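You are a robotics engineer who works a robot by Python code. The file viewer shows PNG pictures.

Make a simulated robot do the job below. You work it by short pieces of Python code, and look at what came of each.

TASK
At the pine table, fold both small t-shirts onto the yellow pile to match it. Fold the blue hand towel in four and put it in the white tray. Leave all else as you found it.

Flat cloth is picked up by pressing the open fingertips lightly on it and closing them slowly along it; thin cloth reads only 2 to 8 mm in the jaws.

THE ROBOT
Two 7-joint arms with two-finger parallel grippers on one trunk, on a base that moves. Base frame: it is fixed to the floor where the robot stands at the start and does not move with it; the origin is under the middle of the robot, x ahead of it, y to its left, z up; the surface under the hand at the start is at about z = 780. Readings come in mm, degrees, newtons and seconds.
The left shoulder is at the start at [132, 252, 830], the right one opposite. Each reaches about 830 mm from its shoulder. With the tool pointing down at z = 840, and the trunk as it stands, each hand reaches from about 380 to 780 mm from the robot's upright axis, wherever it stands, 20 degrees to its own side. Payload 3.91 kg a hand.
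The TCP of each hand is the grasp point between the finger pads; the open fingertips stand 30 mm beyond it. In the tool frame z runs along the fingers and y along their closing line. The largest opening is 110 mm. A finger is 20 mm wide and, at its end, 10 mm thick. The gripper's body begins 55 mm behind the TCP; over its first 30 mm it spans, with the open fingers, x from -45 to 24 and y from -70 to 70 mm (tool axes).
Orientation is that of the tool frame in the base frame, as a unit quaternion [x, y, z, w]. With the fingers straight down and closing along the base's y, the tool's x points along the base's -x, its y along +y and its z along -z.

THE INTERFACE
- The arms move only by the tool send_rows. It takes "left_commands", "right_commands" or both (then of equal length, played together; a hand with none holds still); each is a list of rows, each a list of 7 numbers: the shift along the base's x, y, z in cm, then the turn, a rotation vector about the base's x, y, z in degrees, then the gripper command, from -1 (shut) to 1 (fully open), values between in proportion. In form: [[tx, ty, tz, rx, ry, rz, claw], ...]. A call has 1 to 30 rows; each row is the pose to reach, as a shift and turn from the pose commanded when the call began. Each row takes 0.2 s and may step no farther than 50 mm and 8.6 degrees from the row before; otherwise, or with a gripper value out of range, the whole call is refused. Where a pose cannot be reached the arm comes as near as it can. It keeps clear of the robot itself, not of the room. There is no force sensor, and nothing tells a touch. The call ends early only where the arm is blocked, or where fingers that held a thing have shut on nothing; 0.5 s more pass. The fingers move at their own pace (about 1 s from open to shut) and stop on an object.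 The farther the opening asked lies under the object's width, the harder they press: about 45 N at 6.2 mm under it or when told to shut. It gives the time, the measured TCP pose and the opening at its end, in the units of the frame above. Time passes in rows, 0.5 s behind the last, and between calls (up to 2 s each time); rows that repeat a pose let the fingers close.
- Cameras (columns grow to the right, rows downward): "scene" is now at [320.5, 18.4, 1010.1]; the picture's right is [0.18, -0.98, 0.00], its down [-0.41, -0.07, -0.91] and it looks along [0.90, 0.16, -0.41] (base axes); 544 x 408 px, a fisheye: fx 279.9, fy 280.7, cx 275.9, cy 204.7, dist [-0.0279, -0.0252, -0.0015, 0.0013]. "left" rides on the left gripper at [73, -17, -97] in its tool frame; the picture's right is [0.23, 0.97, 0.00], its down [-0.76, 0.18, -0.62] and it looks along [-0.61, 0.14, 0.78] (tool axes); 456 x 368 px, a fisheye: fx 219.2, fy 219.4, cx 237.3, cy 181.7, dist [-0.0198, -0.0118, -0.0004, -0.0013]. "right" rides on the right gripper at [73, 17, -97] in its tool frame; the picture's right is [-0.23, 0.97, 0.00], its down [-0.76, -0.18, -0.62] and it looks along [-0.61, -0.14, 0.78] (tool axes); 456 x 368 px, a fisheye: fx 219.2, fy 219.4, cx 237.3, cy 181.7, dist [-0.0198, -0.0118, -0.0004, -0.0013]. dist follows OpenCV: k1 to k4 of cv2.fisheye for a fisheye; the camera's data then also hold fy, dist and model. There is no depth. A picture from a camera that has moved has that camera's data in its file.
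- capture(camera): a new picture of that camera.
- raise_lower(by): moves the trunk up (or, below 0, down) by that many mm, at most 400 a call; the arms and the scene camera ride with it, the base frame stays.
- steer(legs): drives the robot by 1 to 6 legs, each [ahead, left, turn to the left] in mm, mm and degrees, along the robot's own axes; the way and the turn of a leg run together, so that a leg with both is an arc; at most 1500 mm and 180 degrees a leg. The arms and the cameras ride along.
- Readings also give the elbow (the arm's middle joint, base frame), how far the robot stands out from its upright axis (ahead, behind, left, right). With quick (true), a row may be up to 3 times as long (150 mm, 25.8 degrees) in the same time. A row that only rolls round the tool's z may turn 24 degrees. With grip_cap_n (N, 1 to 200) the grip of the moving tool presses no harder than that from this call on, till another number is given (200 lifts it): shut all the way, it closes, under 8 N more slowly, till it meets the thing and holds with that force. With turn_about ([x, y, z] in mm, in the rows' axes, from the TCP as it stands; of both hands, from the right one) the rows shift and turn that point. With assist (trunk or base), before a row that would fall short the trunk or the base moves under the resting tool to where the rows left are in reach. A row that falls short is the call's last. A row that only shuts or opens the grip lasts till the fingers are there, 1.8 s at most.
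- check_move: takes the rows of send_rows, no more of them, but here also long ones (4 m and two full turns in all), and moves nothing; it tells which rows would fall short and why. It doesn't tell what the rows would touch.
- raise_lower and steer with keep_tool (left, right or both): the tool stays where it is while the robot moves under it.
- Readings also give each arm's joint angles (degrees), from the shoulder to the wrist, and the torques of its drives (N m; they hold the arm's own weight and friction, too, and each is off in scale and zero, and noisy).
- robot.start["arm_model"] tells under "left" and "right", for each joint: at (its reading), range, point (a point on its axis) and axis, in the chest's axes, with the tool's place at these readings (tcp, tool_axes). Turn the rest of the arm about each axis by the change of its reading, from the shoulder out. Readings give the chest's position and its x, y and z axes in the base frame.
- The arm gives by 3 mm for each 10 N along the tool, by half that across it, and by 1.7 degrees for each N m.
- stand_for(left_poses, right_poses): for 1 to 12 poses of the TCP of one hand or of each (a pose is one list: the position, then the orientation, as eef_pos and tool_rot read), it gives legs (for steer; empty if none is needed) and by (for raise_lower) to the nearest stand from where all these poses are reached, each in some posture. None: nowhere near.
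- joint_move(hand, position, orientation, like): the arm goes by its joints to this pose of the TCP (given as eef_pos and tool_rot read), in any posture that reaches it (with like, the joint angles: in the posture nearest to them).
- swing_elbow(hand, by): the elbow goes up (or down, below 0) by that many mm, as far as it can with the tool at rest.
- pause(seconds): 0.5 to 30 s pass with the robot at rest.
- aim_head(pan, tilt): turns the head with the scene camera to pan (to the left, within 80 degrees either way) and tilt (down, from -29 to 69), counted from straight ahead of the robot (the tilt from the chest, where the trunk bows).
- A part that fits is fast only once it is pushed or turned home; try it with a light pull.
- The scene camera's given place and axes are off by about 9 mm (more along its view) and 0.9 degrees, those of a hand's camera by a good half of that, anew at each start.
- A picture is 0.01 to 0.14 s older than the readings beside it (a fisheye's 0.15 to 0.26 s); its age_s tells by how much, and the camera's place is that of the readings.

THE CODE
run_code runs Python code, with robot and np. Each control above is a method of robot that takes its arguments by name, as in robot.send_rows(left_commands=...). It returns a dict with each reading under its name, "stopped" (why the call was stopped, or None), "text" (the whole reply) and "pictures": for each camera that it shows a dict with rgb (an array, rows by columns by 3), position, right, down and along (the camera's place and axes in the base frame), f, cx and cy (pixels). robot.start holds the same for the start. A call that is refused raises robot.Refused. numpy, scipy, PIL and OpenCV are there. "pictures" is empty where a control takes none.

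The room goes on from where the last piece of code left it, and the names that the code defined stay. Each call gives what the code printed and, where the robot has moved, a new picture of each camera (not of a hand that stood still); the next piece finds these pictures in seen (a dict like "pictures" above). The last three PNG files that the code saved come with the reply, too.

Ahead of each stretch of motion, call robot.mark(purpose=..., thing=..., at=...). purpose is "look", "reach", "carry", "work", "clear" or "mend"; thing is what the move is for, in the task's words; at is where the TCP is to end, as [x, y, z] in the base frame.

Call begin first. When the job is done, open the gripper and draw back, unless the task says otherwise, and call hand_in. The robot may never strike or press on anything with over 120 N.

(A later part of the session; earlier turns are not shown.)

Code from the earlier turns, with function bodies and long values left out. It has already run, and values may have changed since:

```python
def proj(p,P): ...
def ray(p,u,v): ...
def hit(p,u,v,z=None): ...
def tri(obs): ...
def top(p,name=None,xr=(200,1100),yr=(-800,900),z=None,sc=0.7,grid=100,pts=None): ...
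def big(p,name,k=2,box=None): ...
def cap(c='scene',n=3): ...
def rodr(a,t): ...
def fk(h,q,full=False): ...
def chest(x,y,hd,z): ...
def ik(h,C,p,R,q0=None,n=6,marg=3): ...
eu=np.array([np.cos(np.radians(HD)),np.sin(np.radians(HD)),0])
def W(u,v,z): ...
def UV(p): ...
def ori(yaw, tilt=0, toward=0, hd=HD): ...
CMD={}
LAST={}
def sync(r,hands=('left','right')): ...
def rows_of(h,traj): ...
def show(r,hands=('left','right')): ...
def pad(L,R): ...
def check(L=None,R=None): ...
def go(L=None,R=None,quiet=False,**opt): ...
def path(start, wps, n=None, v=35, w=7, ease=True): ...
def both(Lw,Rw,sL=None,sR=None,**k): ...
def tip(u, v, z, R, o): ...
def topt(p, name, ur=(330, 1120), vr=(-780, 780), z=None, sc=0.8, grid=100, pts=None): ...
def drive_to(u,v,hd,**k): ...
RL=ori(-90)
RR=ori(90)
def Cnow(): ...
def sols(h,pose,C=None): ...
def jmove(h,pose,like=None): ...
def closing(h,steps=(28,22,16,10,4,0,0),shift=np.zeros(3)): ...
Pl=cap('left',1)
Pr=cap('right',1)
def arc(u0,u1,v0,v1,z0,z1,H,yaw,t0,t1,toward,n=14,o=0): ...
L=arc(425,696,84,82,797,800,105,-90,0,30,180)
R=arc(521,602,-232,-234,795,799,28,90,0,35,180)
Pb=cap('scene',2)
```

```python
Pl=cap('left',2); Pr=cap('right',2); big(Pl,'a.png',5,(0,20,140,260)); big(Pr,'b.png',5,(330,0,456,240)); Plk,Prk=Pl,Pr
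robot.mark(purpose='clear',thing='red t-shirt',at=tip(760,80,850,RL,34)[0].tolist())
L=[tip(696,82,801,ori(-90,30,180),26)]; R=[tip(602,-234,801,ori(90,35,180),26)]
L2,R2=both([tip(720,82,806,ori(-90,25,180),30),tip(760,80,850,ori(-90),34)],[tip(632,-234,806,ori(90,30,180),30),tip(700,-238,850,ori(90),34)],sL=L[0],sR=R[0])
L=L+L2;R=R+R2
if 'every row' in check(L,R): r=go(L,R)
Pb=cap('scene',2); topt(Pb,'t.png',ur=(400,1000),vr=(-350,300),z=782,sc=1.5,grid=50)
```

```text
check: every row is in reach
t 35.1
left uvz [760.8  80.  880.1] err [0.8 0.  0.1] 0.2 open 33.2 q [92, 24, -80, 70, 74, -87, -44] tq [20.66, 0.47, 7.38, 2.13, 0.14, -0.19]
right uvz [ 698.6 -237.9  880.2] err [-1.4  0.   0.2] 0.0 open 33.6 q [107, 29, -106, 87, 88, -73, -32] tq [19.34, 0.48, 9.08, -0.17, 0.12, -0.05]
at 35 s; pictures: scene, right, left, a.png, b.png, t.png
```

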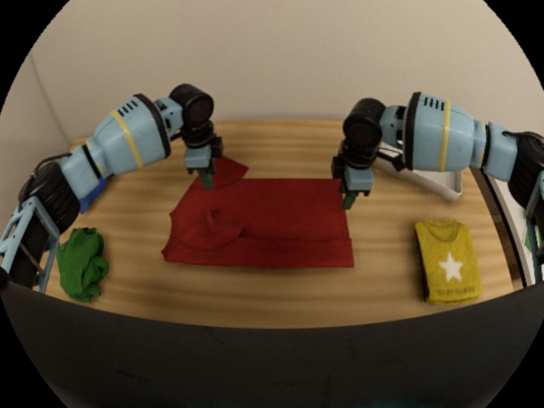

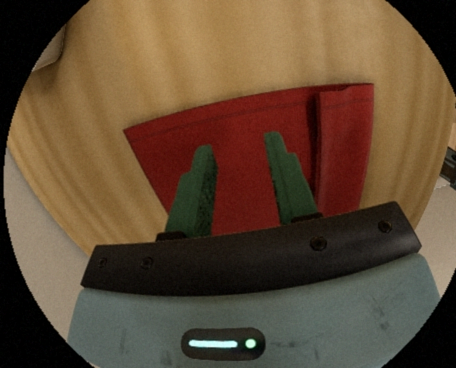

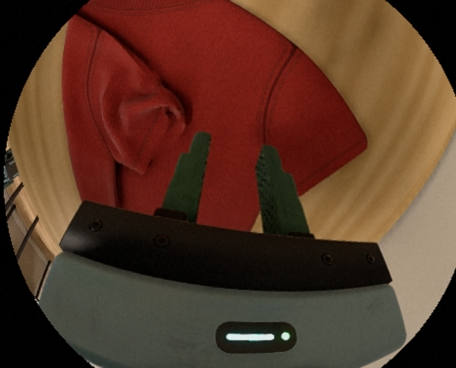

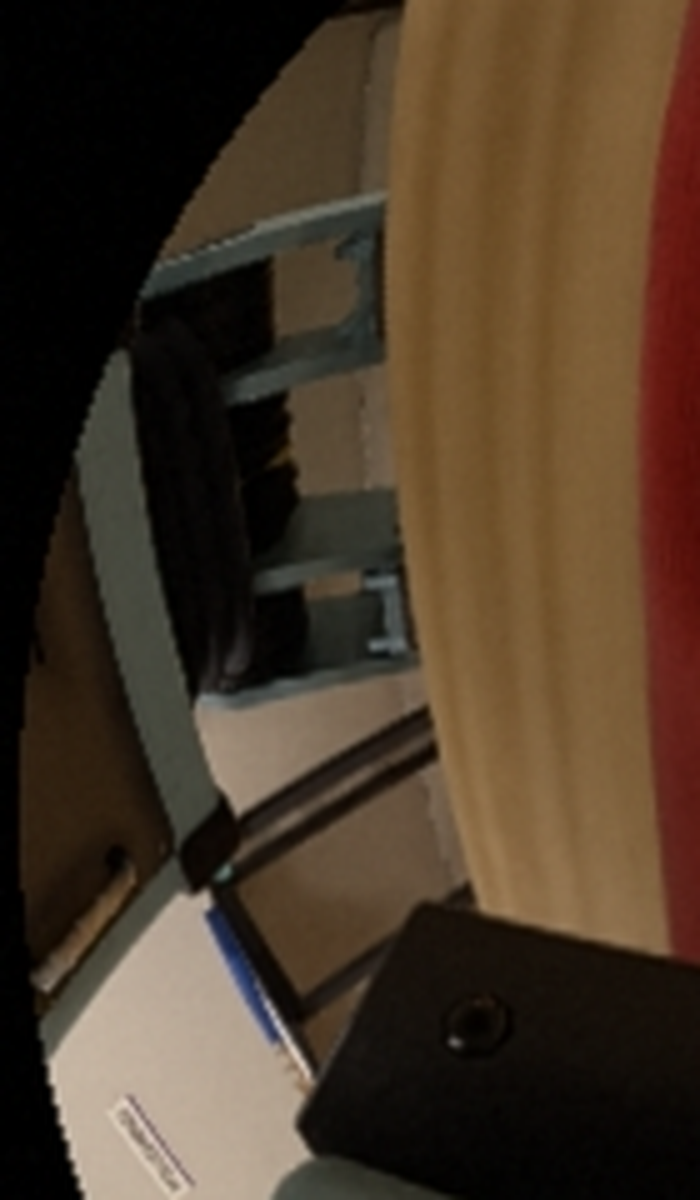

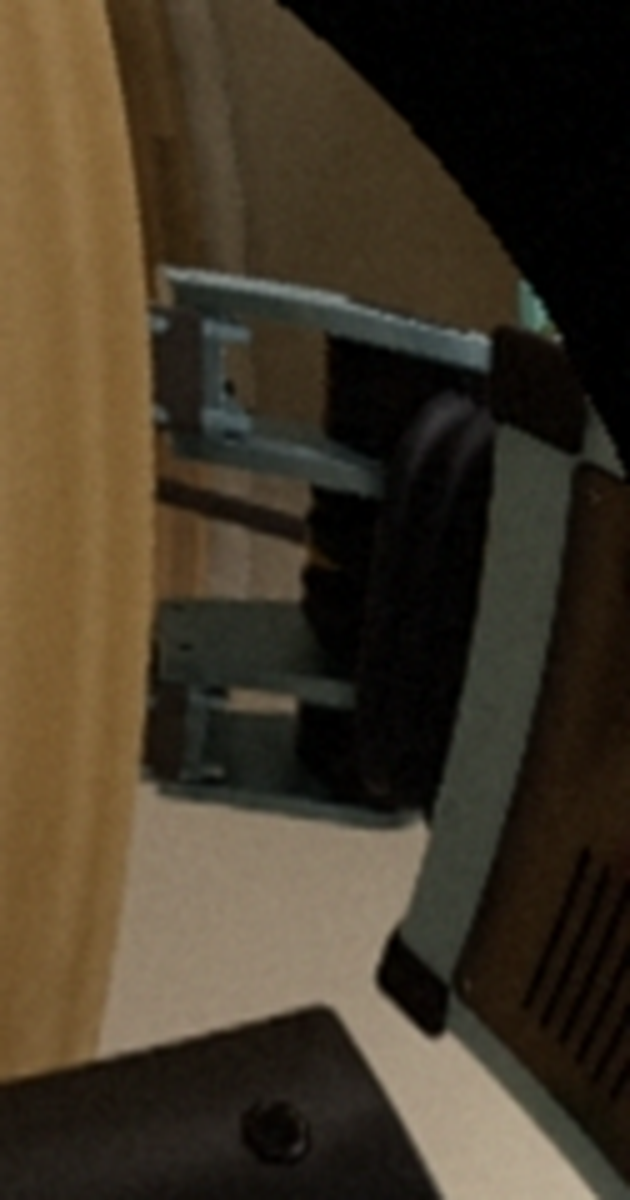

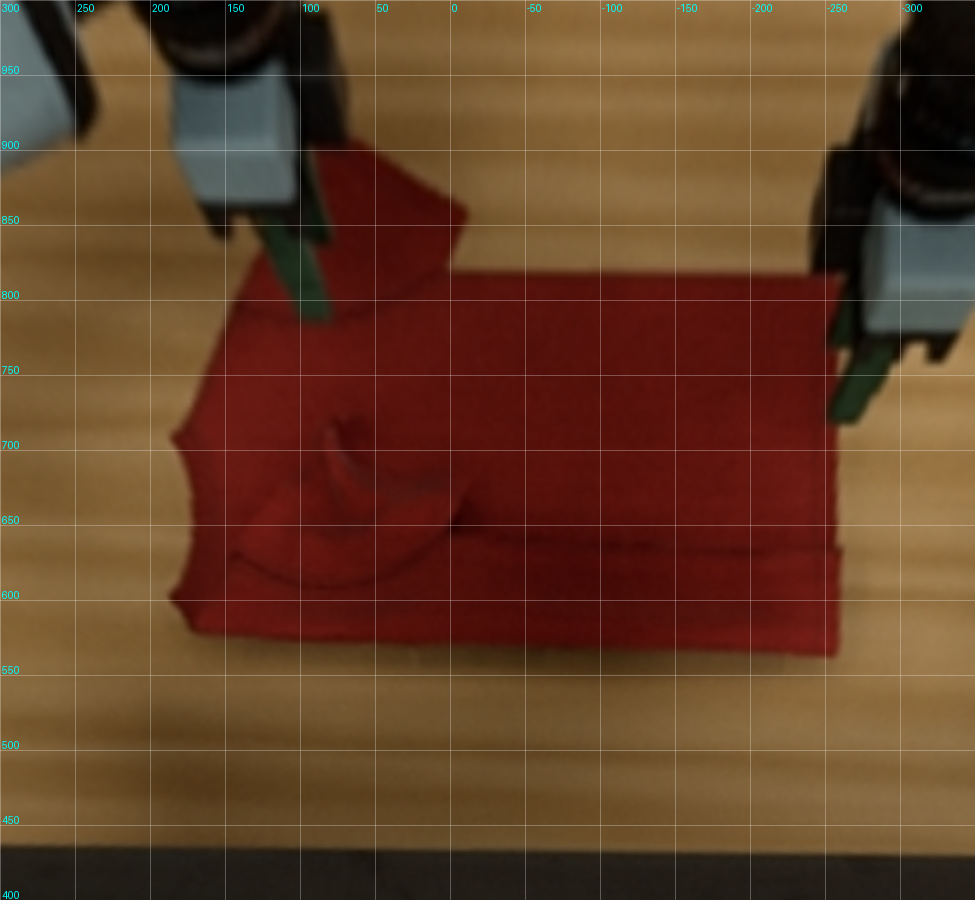

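```python
for a,b in [((42,189),(438,78)),((77,143),(374.4,75)),((72,78),(370,147))]:
    X,e=tri([(Plk,*a),(Prk,*b)]); print(UV(X),e)
Pl=cap('left',4); Pr=cap('right',2)
def gam(p,g=0.6):
    q=dict(p); q['rgb']=(255*(p['rgb']/255.)**g).astype(np.uint8); return q
big(gam(Pl),'a.png',5,(50,0,250,210))
topt(gam(Pl),'b.png',ur=(540,940),vr=(-20,220),z=783,sc=2.4,grid=20)
topt(gam(Pr),'t.png',ur=(540,860),vr=(-300,-140),z=783,sc=2.4,grid=20)
```

```text
[ 189.2 -231.1  879.7] [0.5, 0.5]
[ 133.4 -184.4  707.2] [2.5, 2.5]
[137.6  23.4 705.3] [2.8, 2.8]
at 35 s; pictures: a.png, b.png, t.png
```

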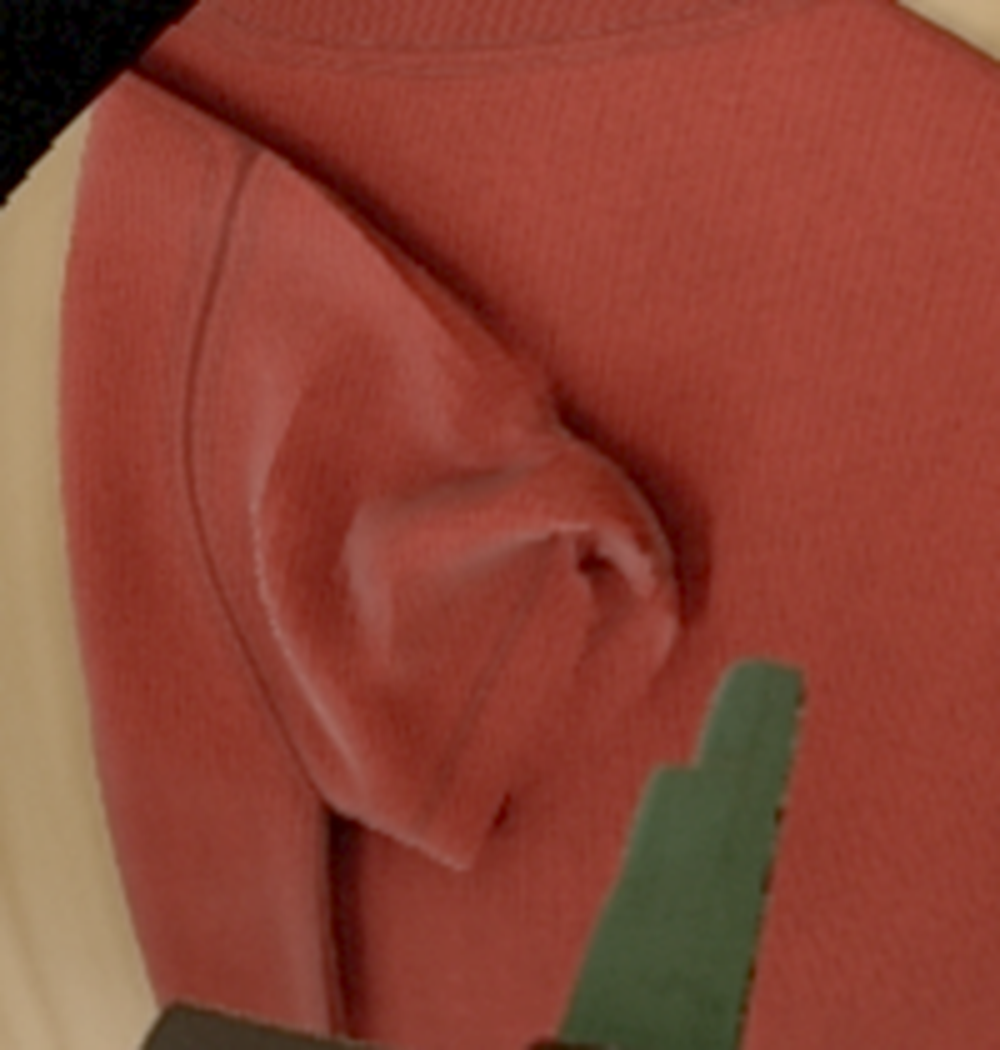

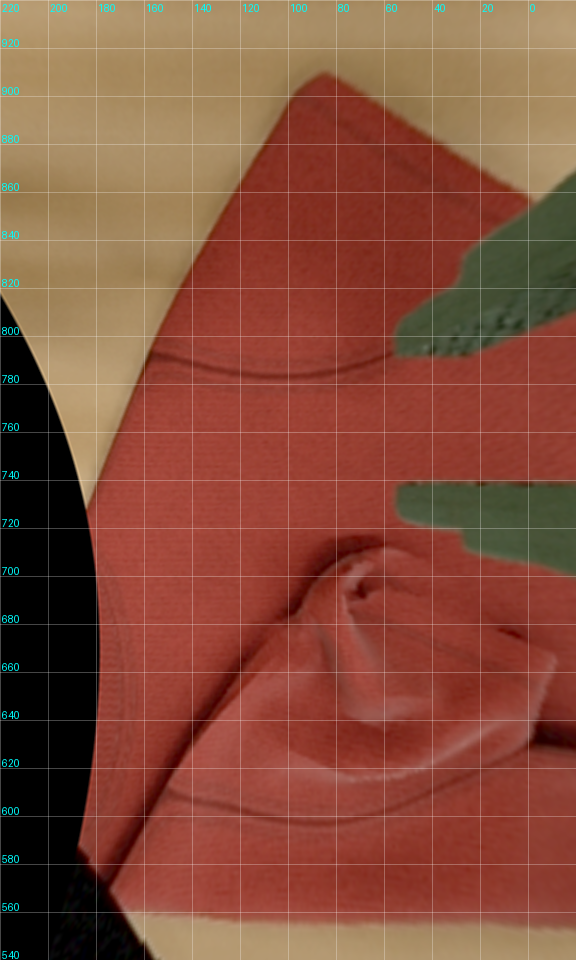

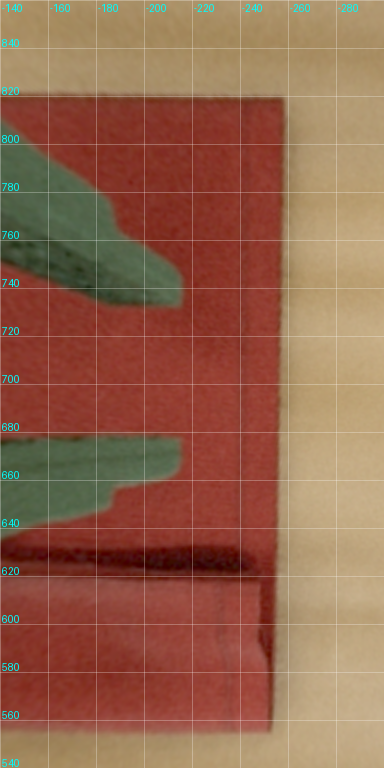

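```python
robot.mark(purpose='work',thing='red t-shirt, smooth the folded sleeve',at=tip(750,76,795,RL,34)[0].tolist())
L=path(CMD['left'],[tip(660,74,835,RL,20),tip(628,72,800,RL,20),tip(640,72,792,RL,20)],v=40,ease=False)
L+=path(L[-1],[tip(745,76,791,RL,20)],v=20,ease=False)
L+=path(L[-1],[tip(775,80,815,RL,30),tip(795,82,835,RL,34)],v=30)
if 'every row' in check(L): r=go(L)
Pl=cap('left',3); big(gam(Pl),'a.png',5,(30,0,250,210))
Pb=cap('scene',2); topt(gam(Pb),'t.png',ur=(400,1000),vr=(-350,300),z=782,sc=1.5,grid=50)
```

```text
check: every row is in reach
t 38.9
left uvz [795.2  81.8 865. ] err [ 0.2 -0.2  0. ] 0.2 open 34.4 q [93, 18, -80, 55, 74, -84, -53] tq [21.79, -0.09, 6.12, 1.82, 0.07, -0.13]
at 39 s; pictures: scene, left, a.png, t.png
```

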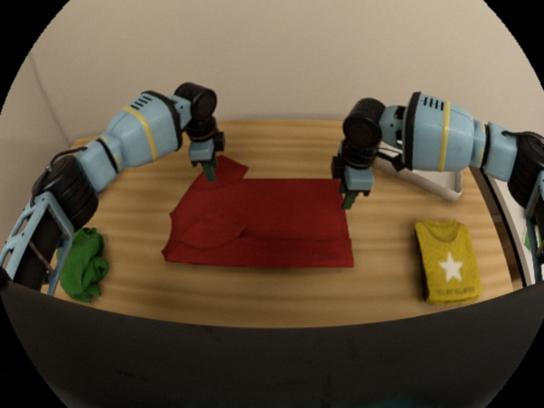

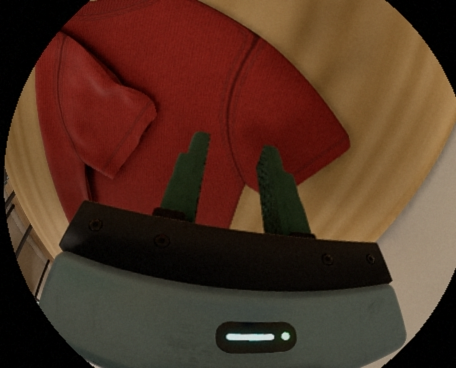

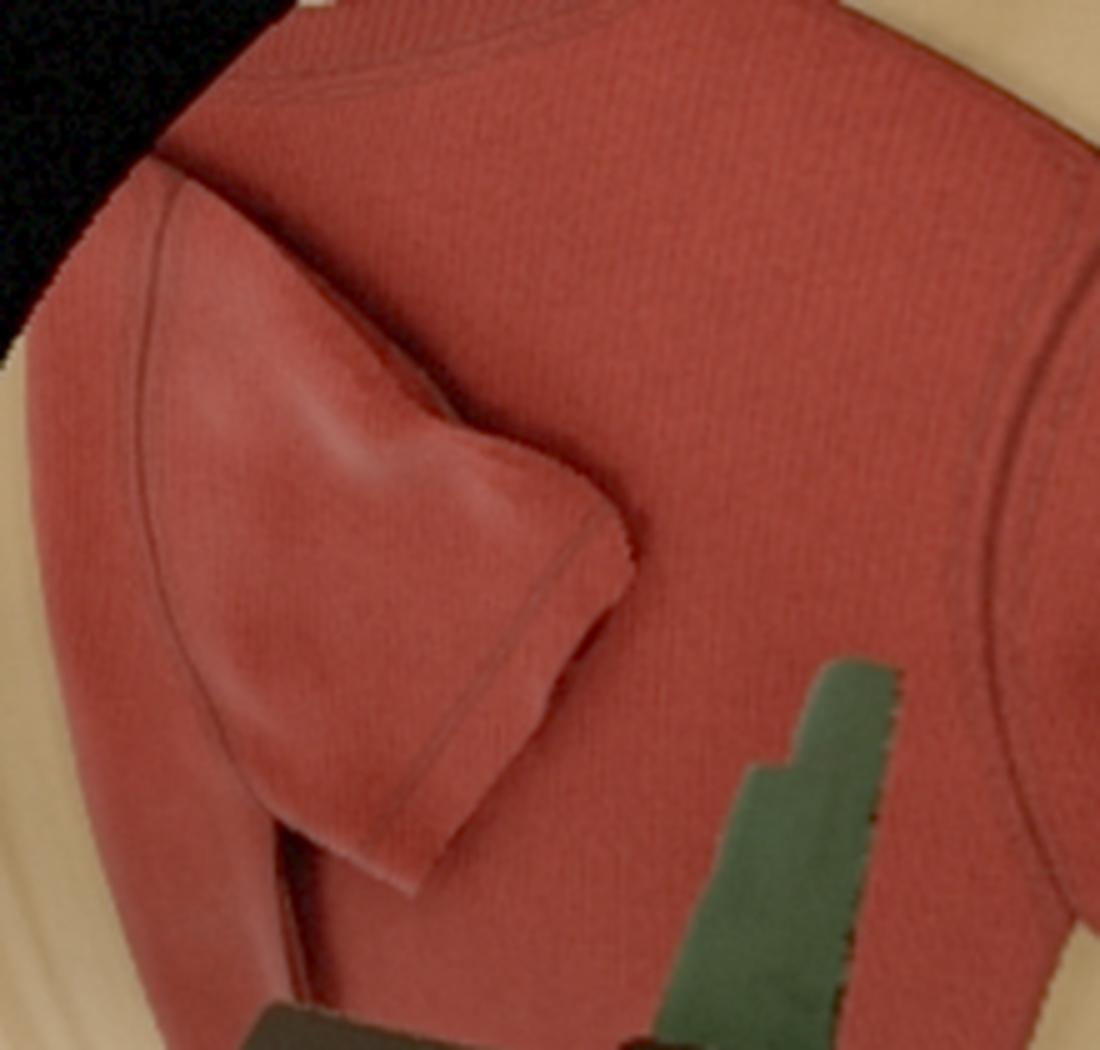

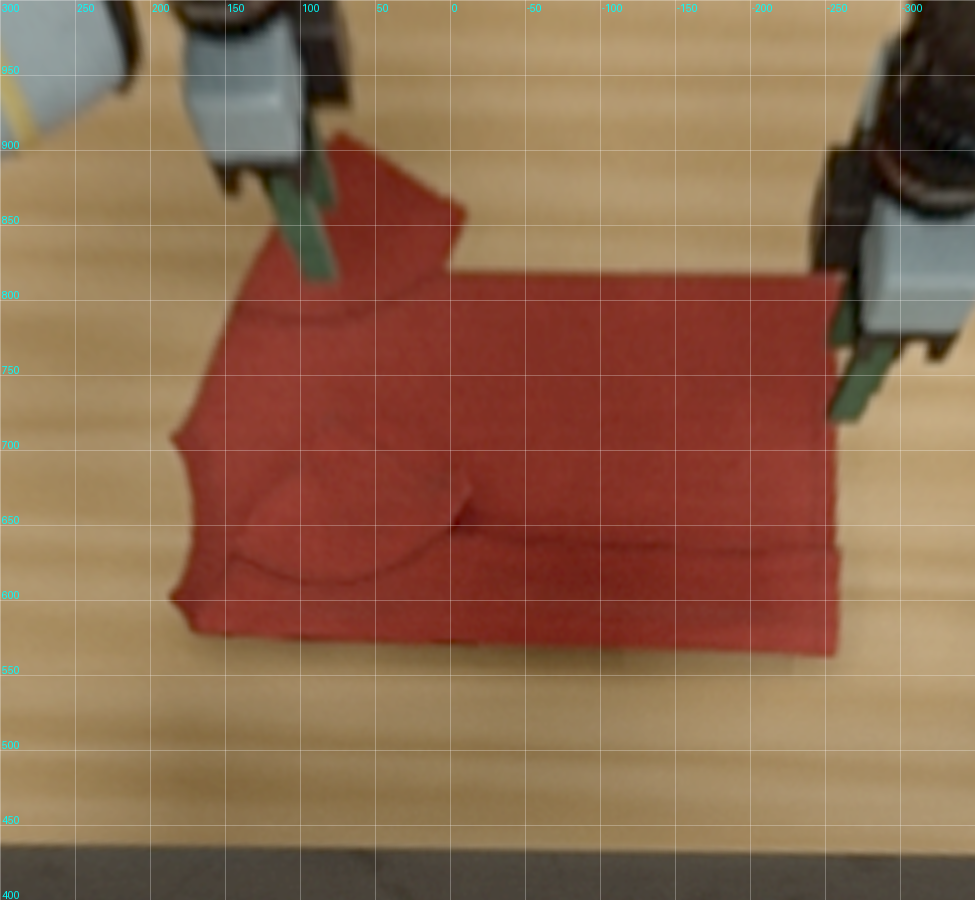

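```python
robot.mark(purpose='reach',thing='red t-shirt, far sleeve and hem corner',at=tip(896,82,781,RL,34)[0].tolist())
r=drive_to(275,-78,5.0); show(r)
Pl=cap('left',2); Pr=cap('right',2)
topt(gam(Pl),'b.png',ur=(700,960),vr=(-20,220),z=783,sc=2.6,grid=20,pts=[UV(LAST['left_eef_pos'])])
topt(gam(Pr),'t.png',ur=(540,880),vr=(-300,-140),z=783,sc=2.6,grid=20,pts=[UV(LAST['right_eef_pos'])])
```

```text
stopped None base uv [269.9 -76.4] heading 5.1 t 40.4
left uvz [896.2  81.9 864.3] err [0. 0. 0.] 0.0 open 34.4 q [93, 18, -80, 55, 74, -84, -53] tq [21.58, 0.31, 6.58, 1.54, 0.12, -0.16]
right uvz [ 799.5 -237.3  879.9] err [0. 0. 0.] 0.0 open 33.6 q [107, 29, -106, 87, 88, -73, -32] tq [19.56, 1.3, 8.9, 0.01, 0.06, 0.0]
at 40 s; pictures: scene, right, left, b.png, t.png
```

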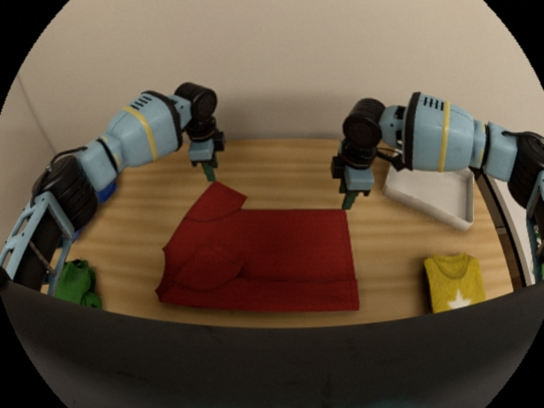

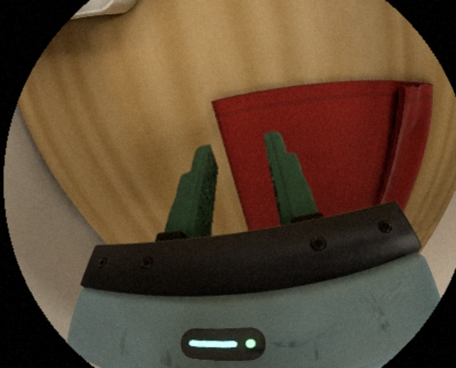

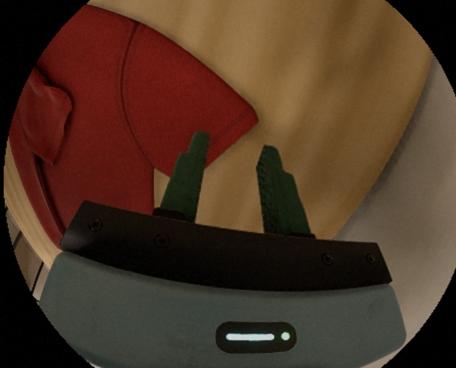

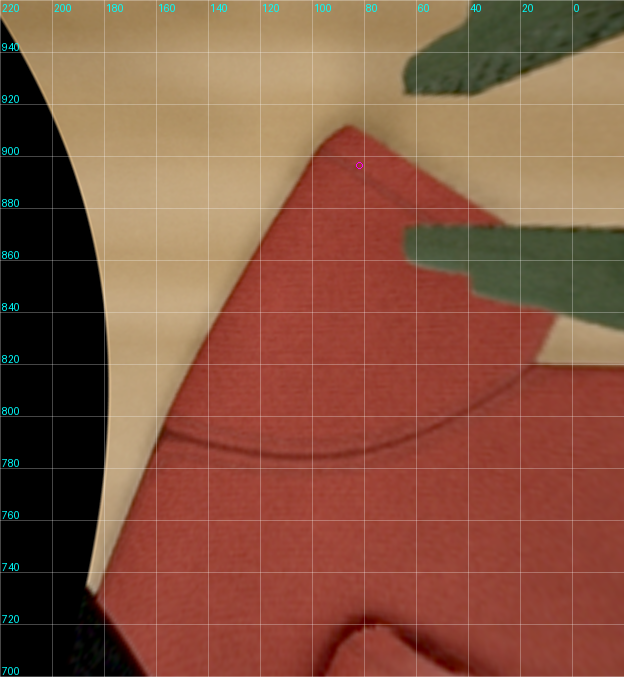

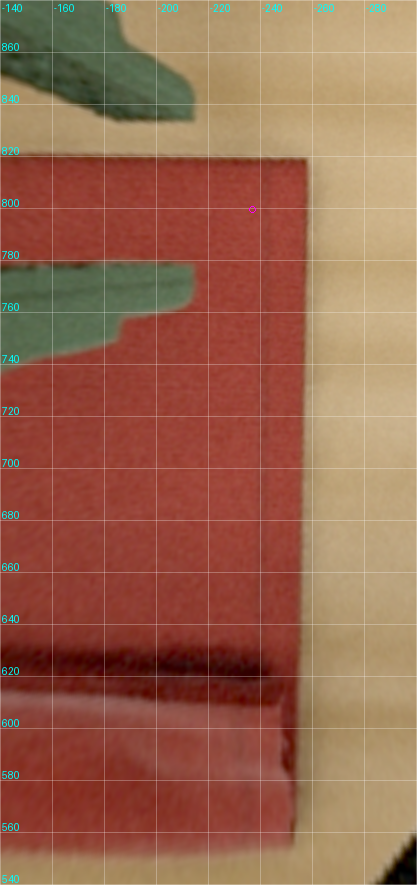

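```python
L,R=both([tip(897,81,790,RL,34),tip(897,81,779.5,RL,34)],[tip(804,-239,792,RR,34),tip(804,-239,780.5,RR,34)],v=25)
if 'every row' in check(L,R): r=go(L,R)
```

```text
check: every row is in reach
t 42.3
left uvz [896.7  80.2 812.8] err [-0.2 -0.8  3.3] 0.2 open 33.6 q [88, 14, -80, 46, 72, -79, -57] tq [18.02, 0.16, 3.82, 1.64, 0.15, -0.18]
right uvz [ 803.8 -238.6  813.6] err [-0.2  0.3  3.1] 0.3 open 34.0 q [100, 26, -106, 79, 84, -68, -35] tq [16.86, 1.38, 6.51, -0.51, -0.4, 0.18]
at 42 s; pictures: scene, right, left
```

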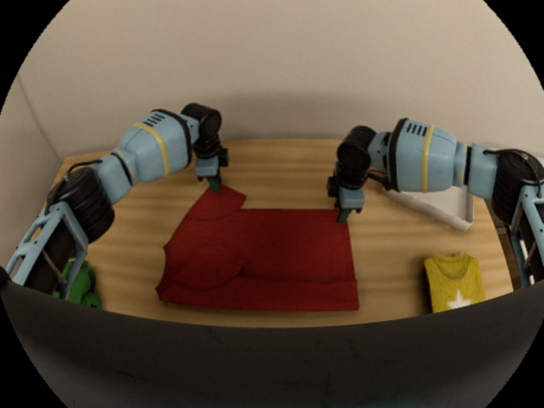

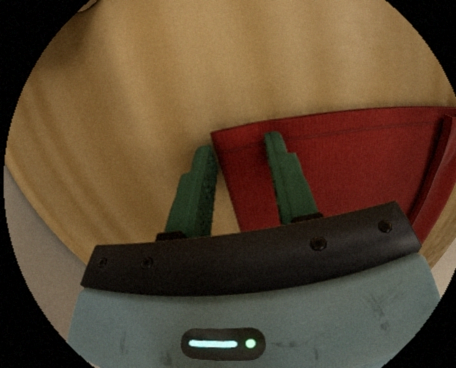

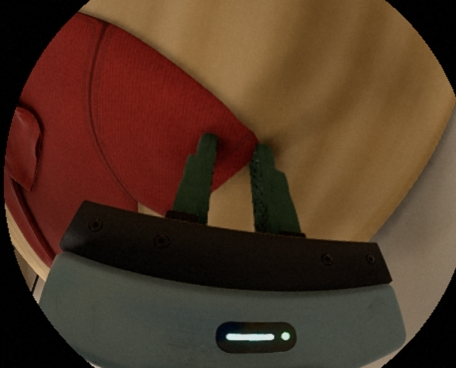

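```python
rr=robot.capture(camera='left'); print({k:v for k,v in rr.items() if 'open' in k or k=='time'})
r=go(closing('left',shift=-8*eu),closing('right',shift=-8*eu))
Pl=cap('left',1); Pr=cap('right',1); big(gam(Pl),'a.png',3,(140,70,340,240)); big(gam(Pr),'b.png',3,(140,70,340,240))
Pb=cap('scene',2); topt(gam(Pb),'t.png',ur=(500,1000),vr=(-350,300),z=785,sc=1.5,grid=50)
```

```text
{}
t 43.7
left uvz [889.8  80.2 812.8] err [ 0.9 -0.7  3.3] 0.5 open 2.8 q [88, 16, -80, 50, 71, -79, -55] tq [16.61, 0.83, 4.04, 1.8, 0.2, -0.4]
right uvz [ 796.3 -238.5  813.9] err [0.3 0.5 3.4] 0.5 open 4.8 q [100, 27, -108, 82, 84, -66, -33] tq [15.6, 1.6, 5.97, 0.92, 0.17, -0.11]
at 44 s; pictures: scene, right, left, a.png, b.png, t.png
```

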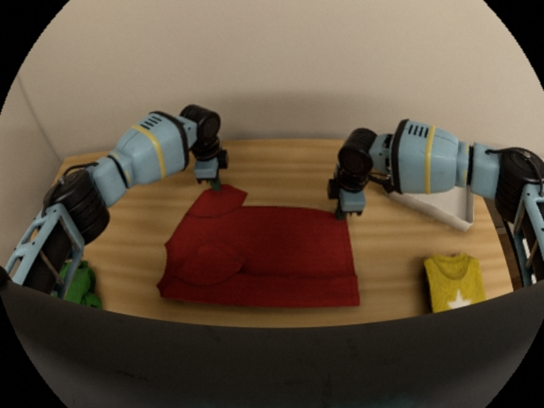

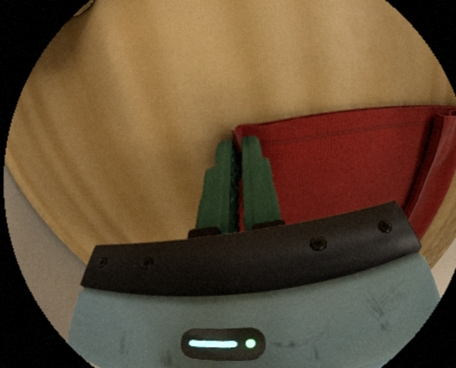

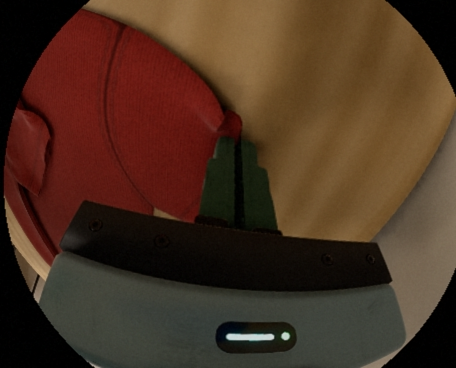

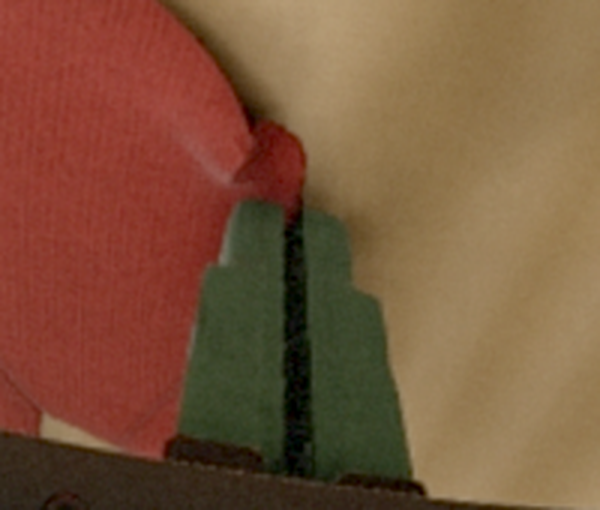

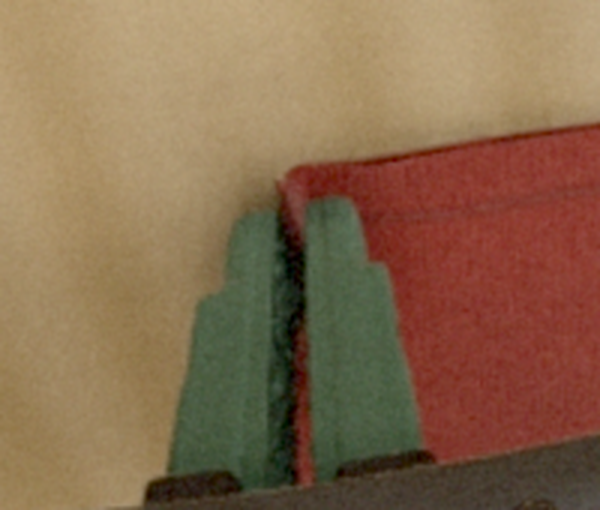

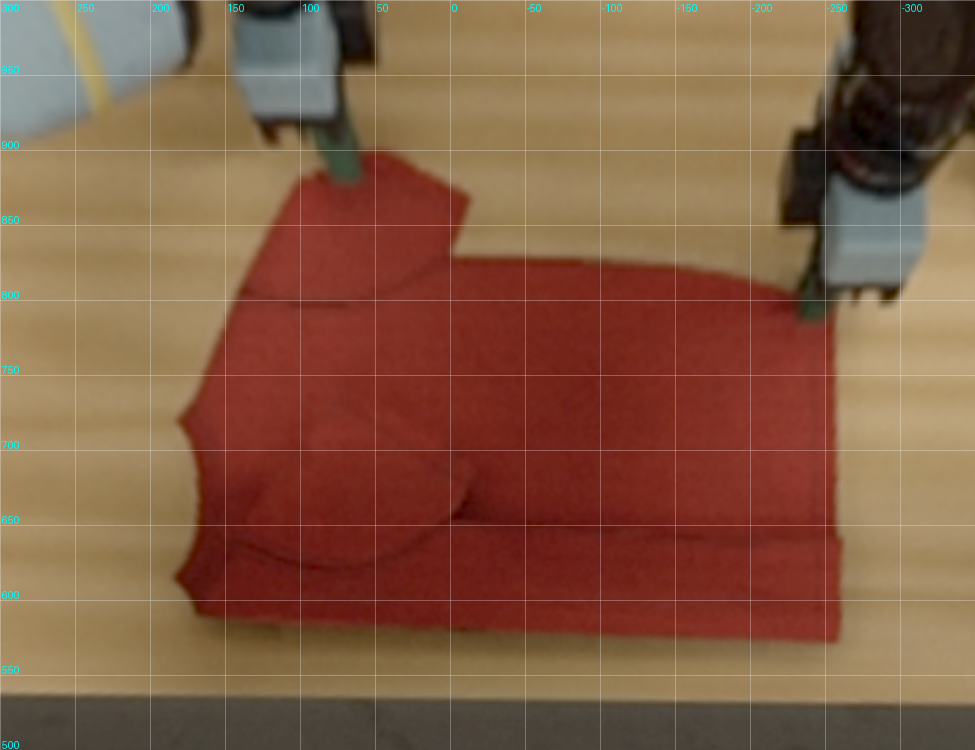

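```python
robot.mark(purpose='work',thing='red t-shirt, fold the far side in',at=tip(636,80,803,RL,0)[0].tolist())
L=arc(889,634,81,78,783,804,100,-90,0,40,0); R=arc(796,717,-239,-238,784,798,33,90,0,40,0)
if 'every row' in check(L,R): r=go(L,R)
Pb=cap('scene',2); topt(gam(Pb),'t.png',ur=(500,1000),vr=(-350,300),z=787,sc=1.5,grid=50)
```

```text
check: every row is in reach
t 47.1
left uvz [613.4  77.8 827.6] err [-1.3 -0.4  0.6] 0.2 open 2.8 q [71, 44, -103, 137, 1, -92, 10] tq [10.09, 2.95, 5.0, 5.18, -0.43, -0.15]
right uvz [ 697.  -237.7  821.6] err [-0.7  0.2  0.6] 0.2 open 4.4 q [95, 37, -119, 124, 15, -77, 20] tq [13.15, 1.23, 7.17, 3.15, -0.59, -0.2]
at 47 s; pictures: scene, right, left, t.png
```

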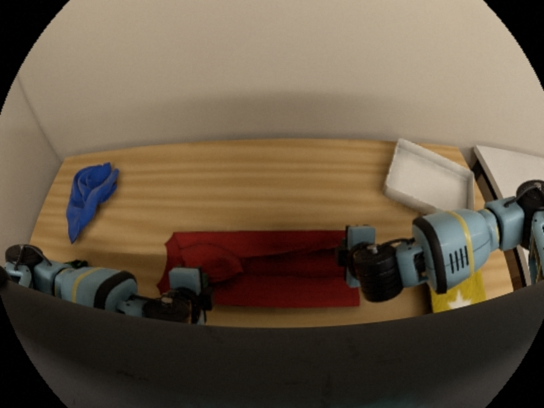

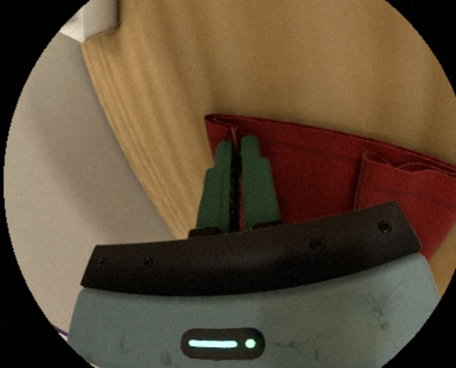

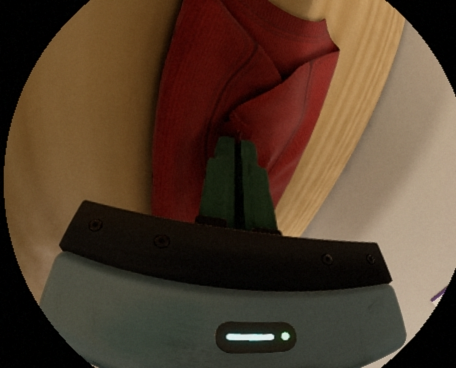

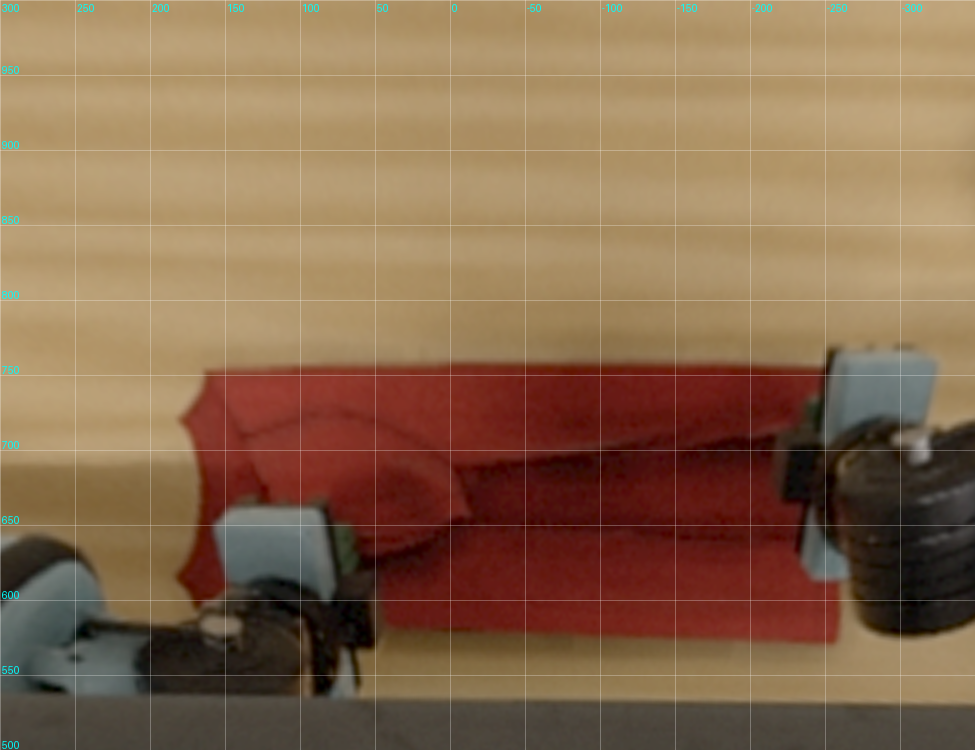

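```python
robot.mark(purpose='clear',thing='red t-shirt',at=tip(620,78,850,RL,34)[0].tolist())
L=[tip(633,78,807,ori(-90,40,0),20)]; R=[tip(716,-238,801,ori(90,40,0),20)]
L2,R2=both([tip(612,78,806,ori(-90,20,0),20),tip(605,78,845,ori(-90),20)],[tip(690,-238,799,ori(90,20,0),20),tip(670,-238,845,ori(90),20)],sL=L[0],sR=R[0])
L=L*2+L2;R=R*2+R2
if 'every row' in check(L,R): r=go(L,R)
Pl=cap('left',2); Pr=cap('right',2); big(gam(Pl),'a.png',3,(120,0,456,240)); big(gam(Pr),'b.png',3,(80,40,380,240))
Pb=cap('scene',2); topt(gam(Pb),'t.png',ur=(500,850),vr=(-350,300),z=787,sc=1.5,grid=50)
```

```text
check: every row is in reach
t 49.6
left uvz [604.4  77.4 875.2] err [-0.5 -0.6  0.2] 0.1 open 19.6 q [82, 45, -86, 131, 65, -91, -4] tq [12.72, 2.26, 6.54, 3.49, 0.08, -0.17]
right uvz [ 669.9 -238.1  875.7] err [-0.1 -0.1  0.7] 0.2 open 20.4 q [108, 38, -110, 117, 77, -72, -9] tq [15.55, 0.54, 8.34, 1.15, -0.07, -0.04]
at 50 s; pictures: scene, right, left, a.png, b.png, t.png
```

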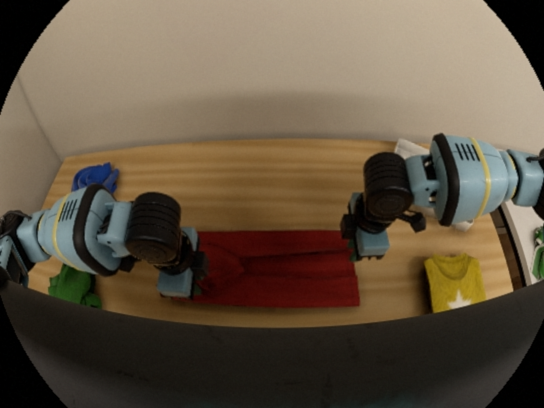

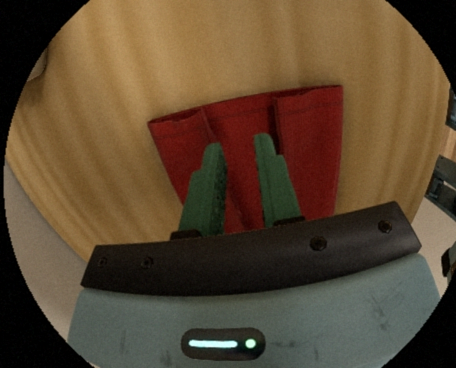

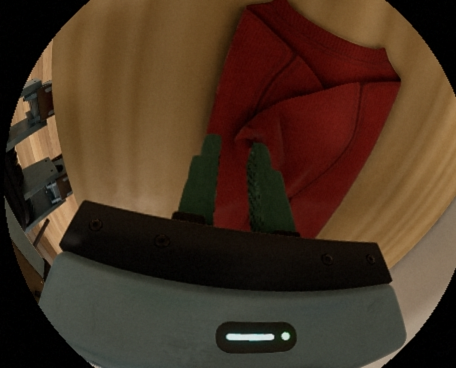

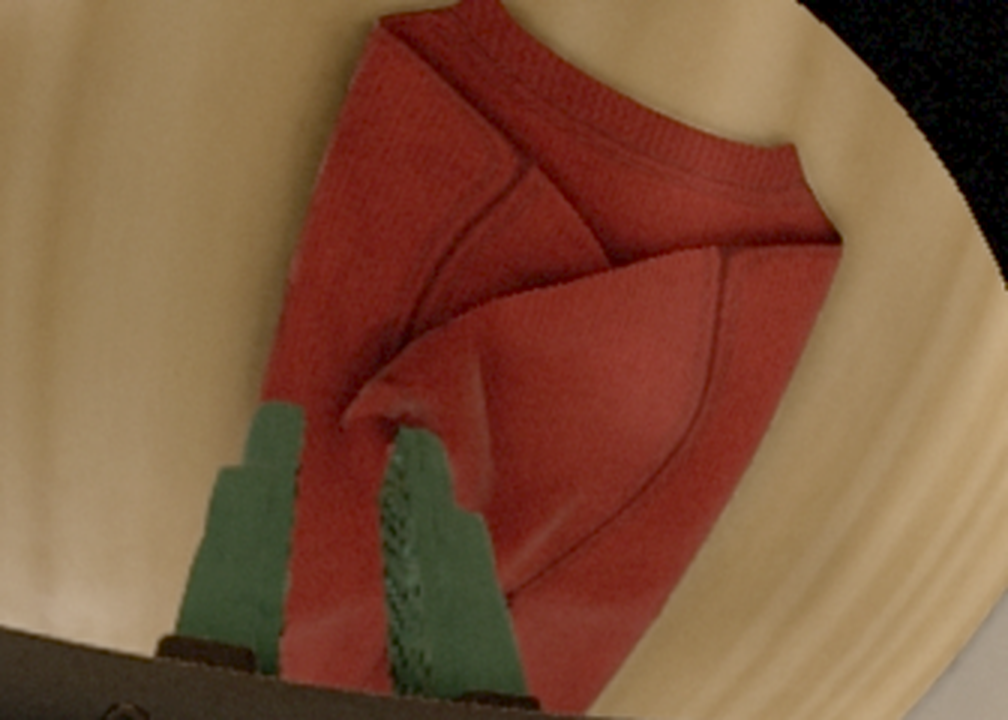

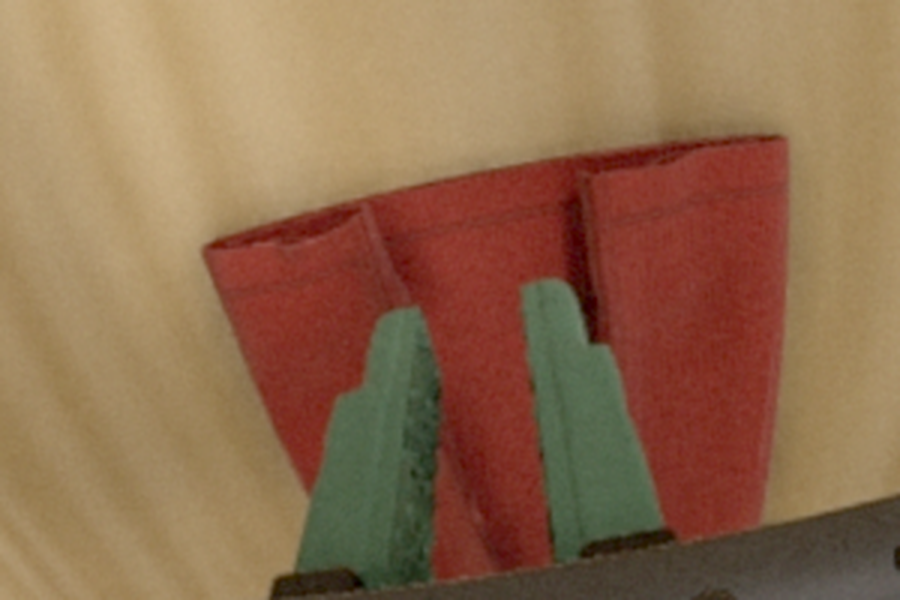

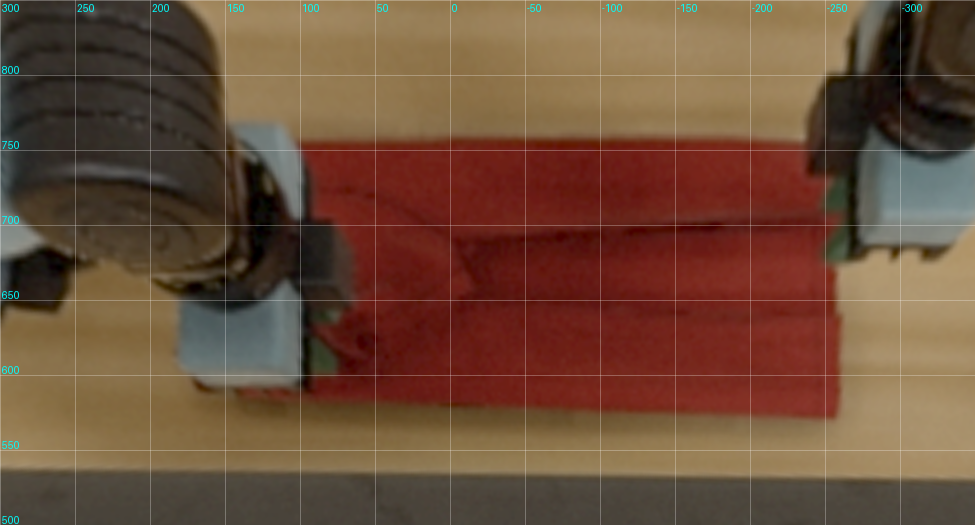

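```python
robot.mark(purpose='work',thing='red t-shirt, smooth the far flap',at=tip(600,72,797,RL,20)[0].tolist())
L,R=both([tip(660,72,830,RL,12),tip(676,72,803,RL,12),tip(666,72,796.5,RL,12)],[tip(725,-236,825,RR,12),tip(738,-236,800,RR,12),tip(730,-236,793.5,RR,12)],v=35,ease=False)
L2,R2=both([tip(606,72,796,RL,12)],[tip(682,-236,792.5,RR,12)],sL=L[-1],sR=R[-1],v=20,ease=False)
L3,R3=both([tip(590,72,810,RL,12),tip(600,60,870,RL,30)],[tip(672,-236,805,RR,12),tip(650,-236,860,RR,30)],sL=L2[-1],sR=R2[-1],v=35)
L=L+L2+L3;R=R+R2+R3
if 'every row' in check(L,R): r=go(L,R)
Pl=cap('left',2); Pr=cap('right',2); big(gam(Pl),'a.png',3,(120,0,456,240)); big(gam(Pr),'b.png',3,(80,40,380,240))
def tryseq(Lw,Rw):
    L,R=both(Lw,Rw,v=60,w=20); return check(L,R)
for tl in (0,12):
    A=ori(-180,tl,180); B=ori(0,tl,0)
    tryseq([tip(720,-50,870,ori(-150),34),tip(725,-240,783,A,34),tip(725,-40,950,A,0),tip(725,140,800,ori(-180,30,-90),0)],
           [tip(600,-240,860,ori(30),34),tip(605,-240,783,B,34),tip(605,-40,950,B,0),tip(605,140,800,ori(0,30,-90),0)])
```

```text
check: every row is in reach
t 52.8
left uvz [599.6  59.9 900.8] err [-0.4 -0.1  0.8] 0.3 open 30.8 q [84, 42, -83, 132, 68, -95, -1] tq [12.76, 1.32, 6.3, 2.42, 0.0, -0.05]
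right uvz [ 649.6 -235.7  890.3] err [-0.4  0.2  0.3] 0.2 open 31.2 q [110, 39, -110, 122, 78, -73, -6] tq [14.82, 1.14, 8.33, 1.1, 0.05, 0.02]
check: right hand would fall short: row 16, 17, 18, 19 (row 16: the arm would meet the robot's body; short by 41.0 mm and 5.0 degrees; no clear posture reaches the last pose from here; it does with the base 0.0 mm ahead and 300.0 to the left; with assist the robot looks for a place from which the rows are in reach)
check: left hand would fall short: row 8, 9 (row 8: the arm would meet the robot's body; short by 20.0 mm and 5.0 degrees; another posture of the arm reaches the last pose; with assist the robot looks for a place from which the rows are in reach)
right hand would fall short: row 16, 17, 18, 19 (row 16: the arm would meet the robot's body; short by 42.0 mm and 5.0 degrees; no clear posture reaches the last pose from here; it does with the base 0.0 mm ahead and 300.0 to the left; with assist the robot looks for a place from which the rows are in reach)
at 53 s; pictures: scene, right, left, a.png, b.png
```

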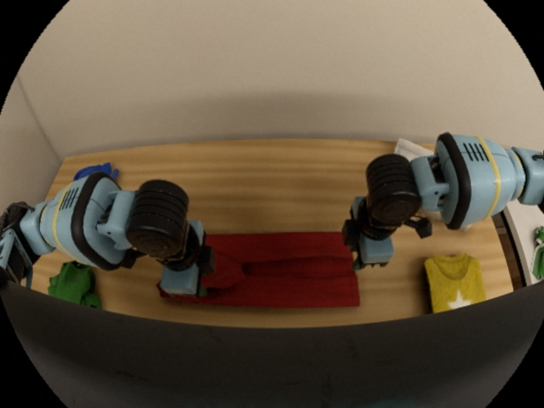

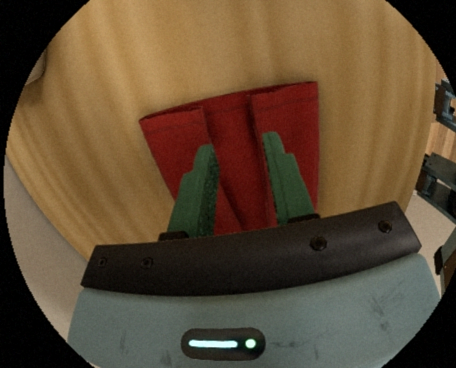

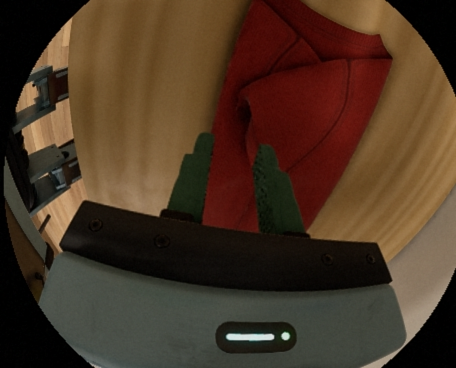

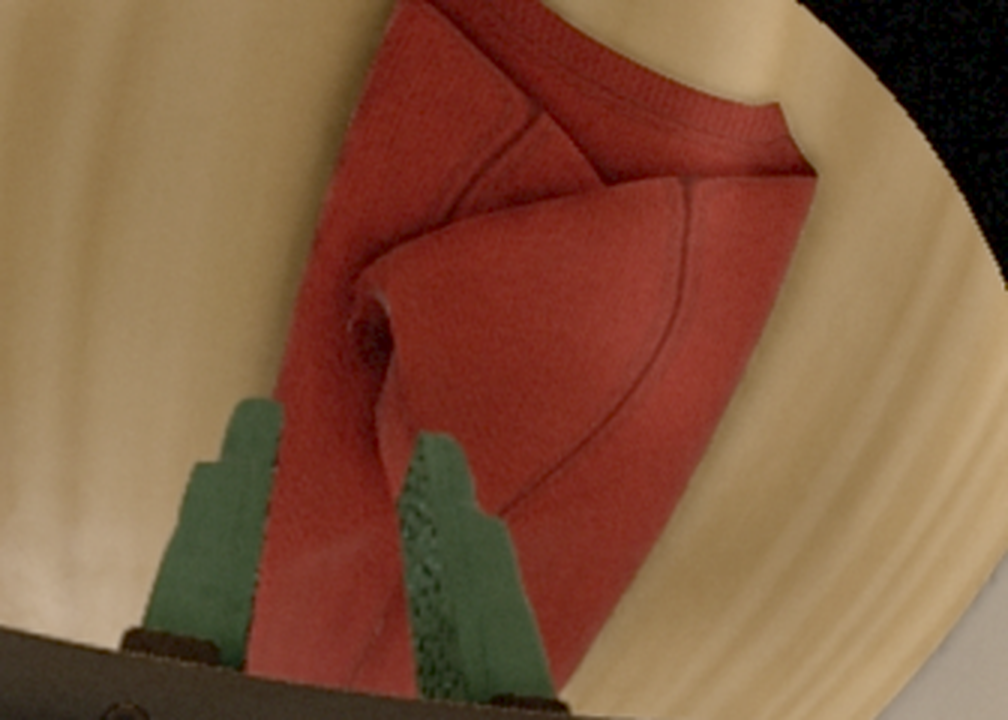

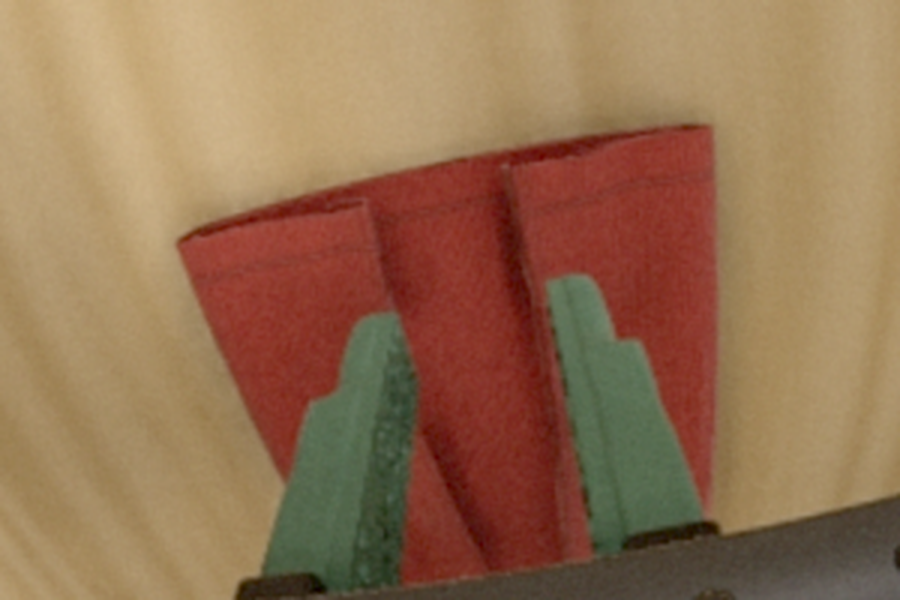

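```python
A=ori(-180); B=ori(0)
robot.mark(purpose='reach',thing='red t-shirt, hem',at=tip(727,-235,783,A,40)[0].tolist())
L,R=both([tip(690,-20,875,ori(-125),36),tip(730,-150,860,ori(-165),40),tip(727,-235,825,A,40)],[tip(600,-250,860,ori(45),40),tip(598,-240,840,ori(10),40),tip(603,-235,825,B,40)],v=40,w=7.5)
if 'every row' in check(L,R): r=go(L,R)
Pl=cap('left',2); Pr=cap('right',2)
topt(gam(Pl),'b.png',ur=(540,800),vr=(-320,-140),z=786,sc=2.6,grid=20,pts=[UV(LAST['left_eef_pos'])])
topt(gam(Pr),'t.png',ur=(540,800),vr=(-320,-140),z=786,sc=2.6,grid=20,pts=[UV(LAST['right_eef_pos'])])
```

```text
check: every row is in reach
t 56.4
left uvz [ 726.6 -235.2  855.5] err [-0.4 -0.3  0.5] 0.3 open 40.0 q [92, -15, -91, 57, 72, -83, -105] tq [16.63, -3.37, 5.87, 2.18, 0.01, 0.0]
right uvz [ 602.6 -235.2  855.6] err [-0.3 -0.3  0.6] 0.3 open 40.0 q [97, 41, -105, 128, 67, -78, 90] tq [13.25, 1.37, 7.57, 2.47, -0.02, 0.11]
at 56 s; pictures: scene, right, left, b.png, t.png
```

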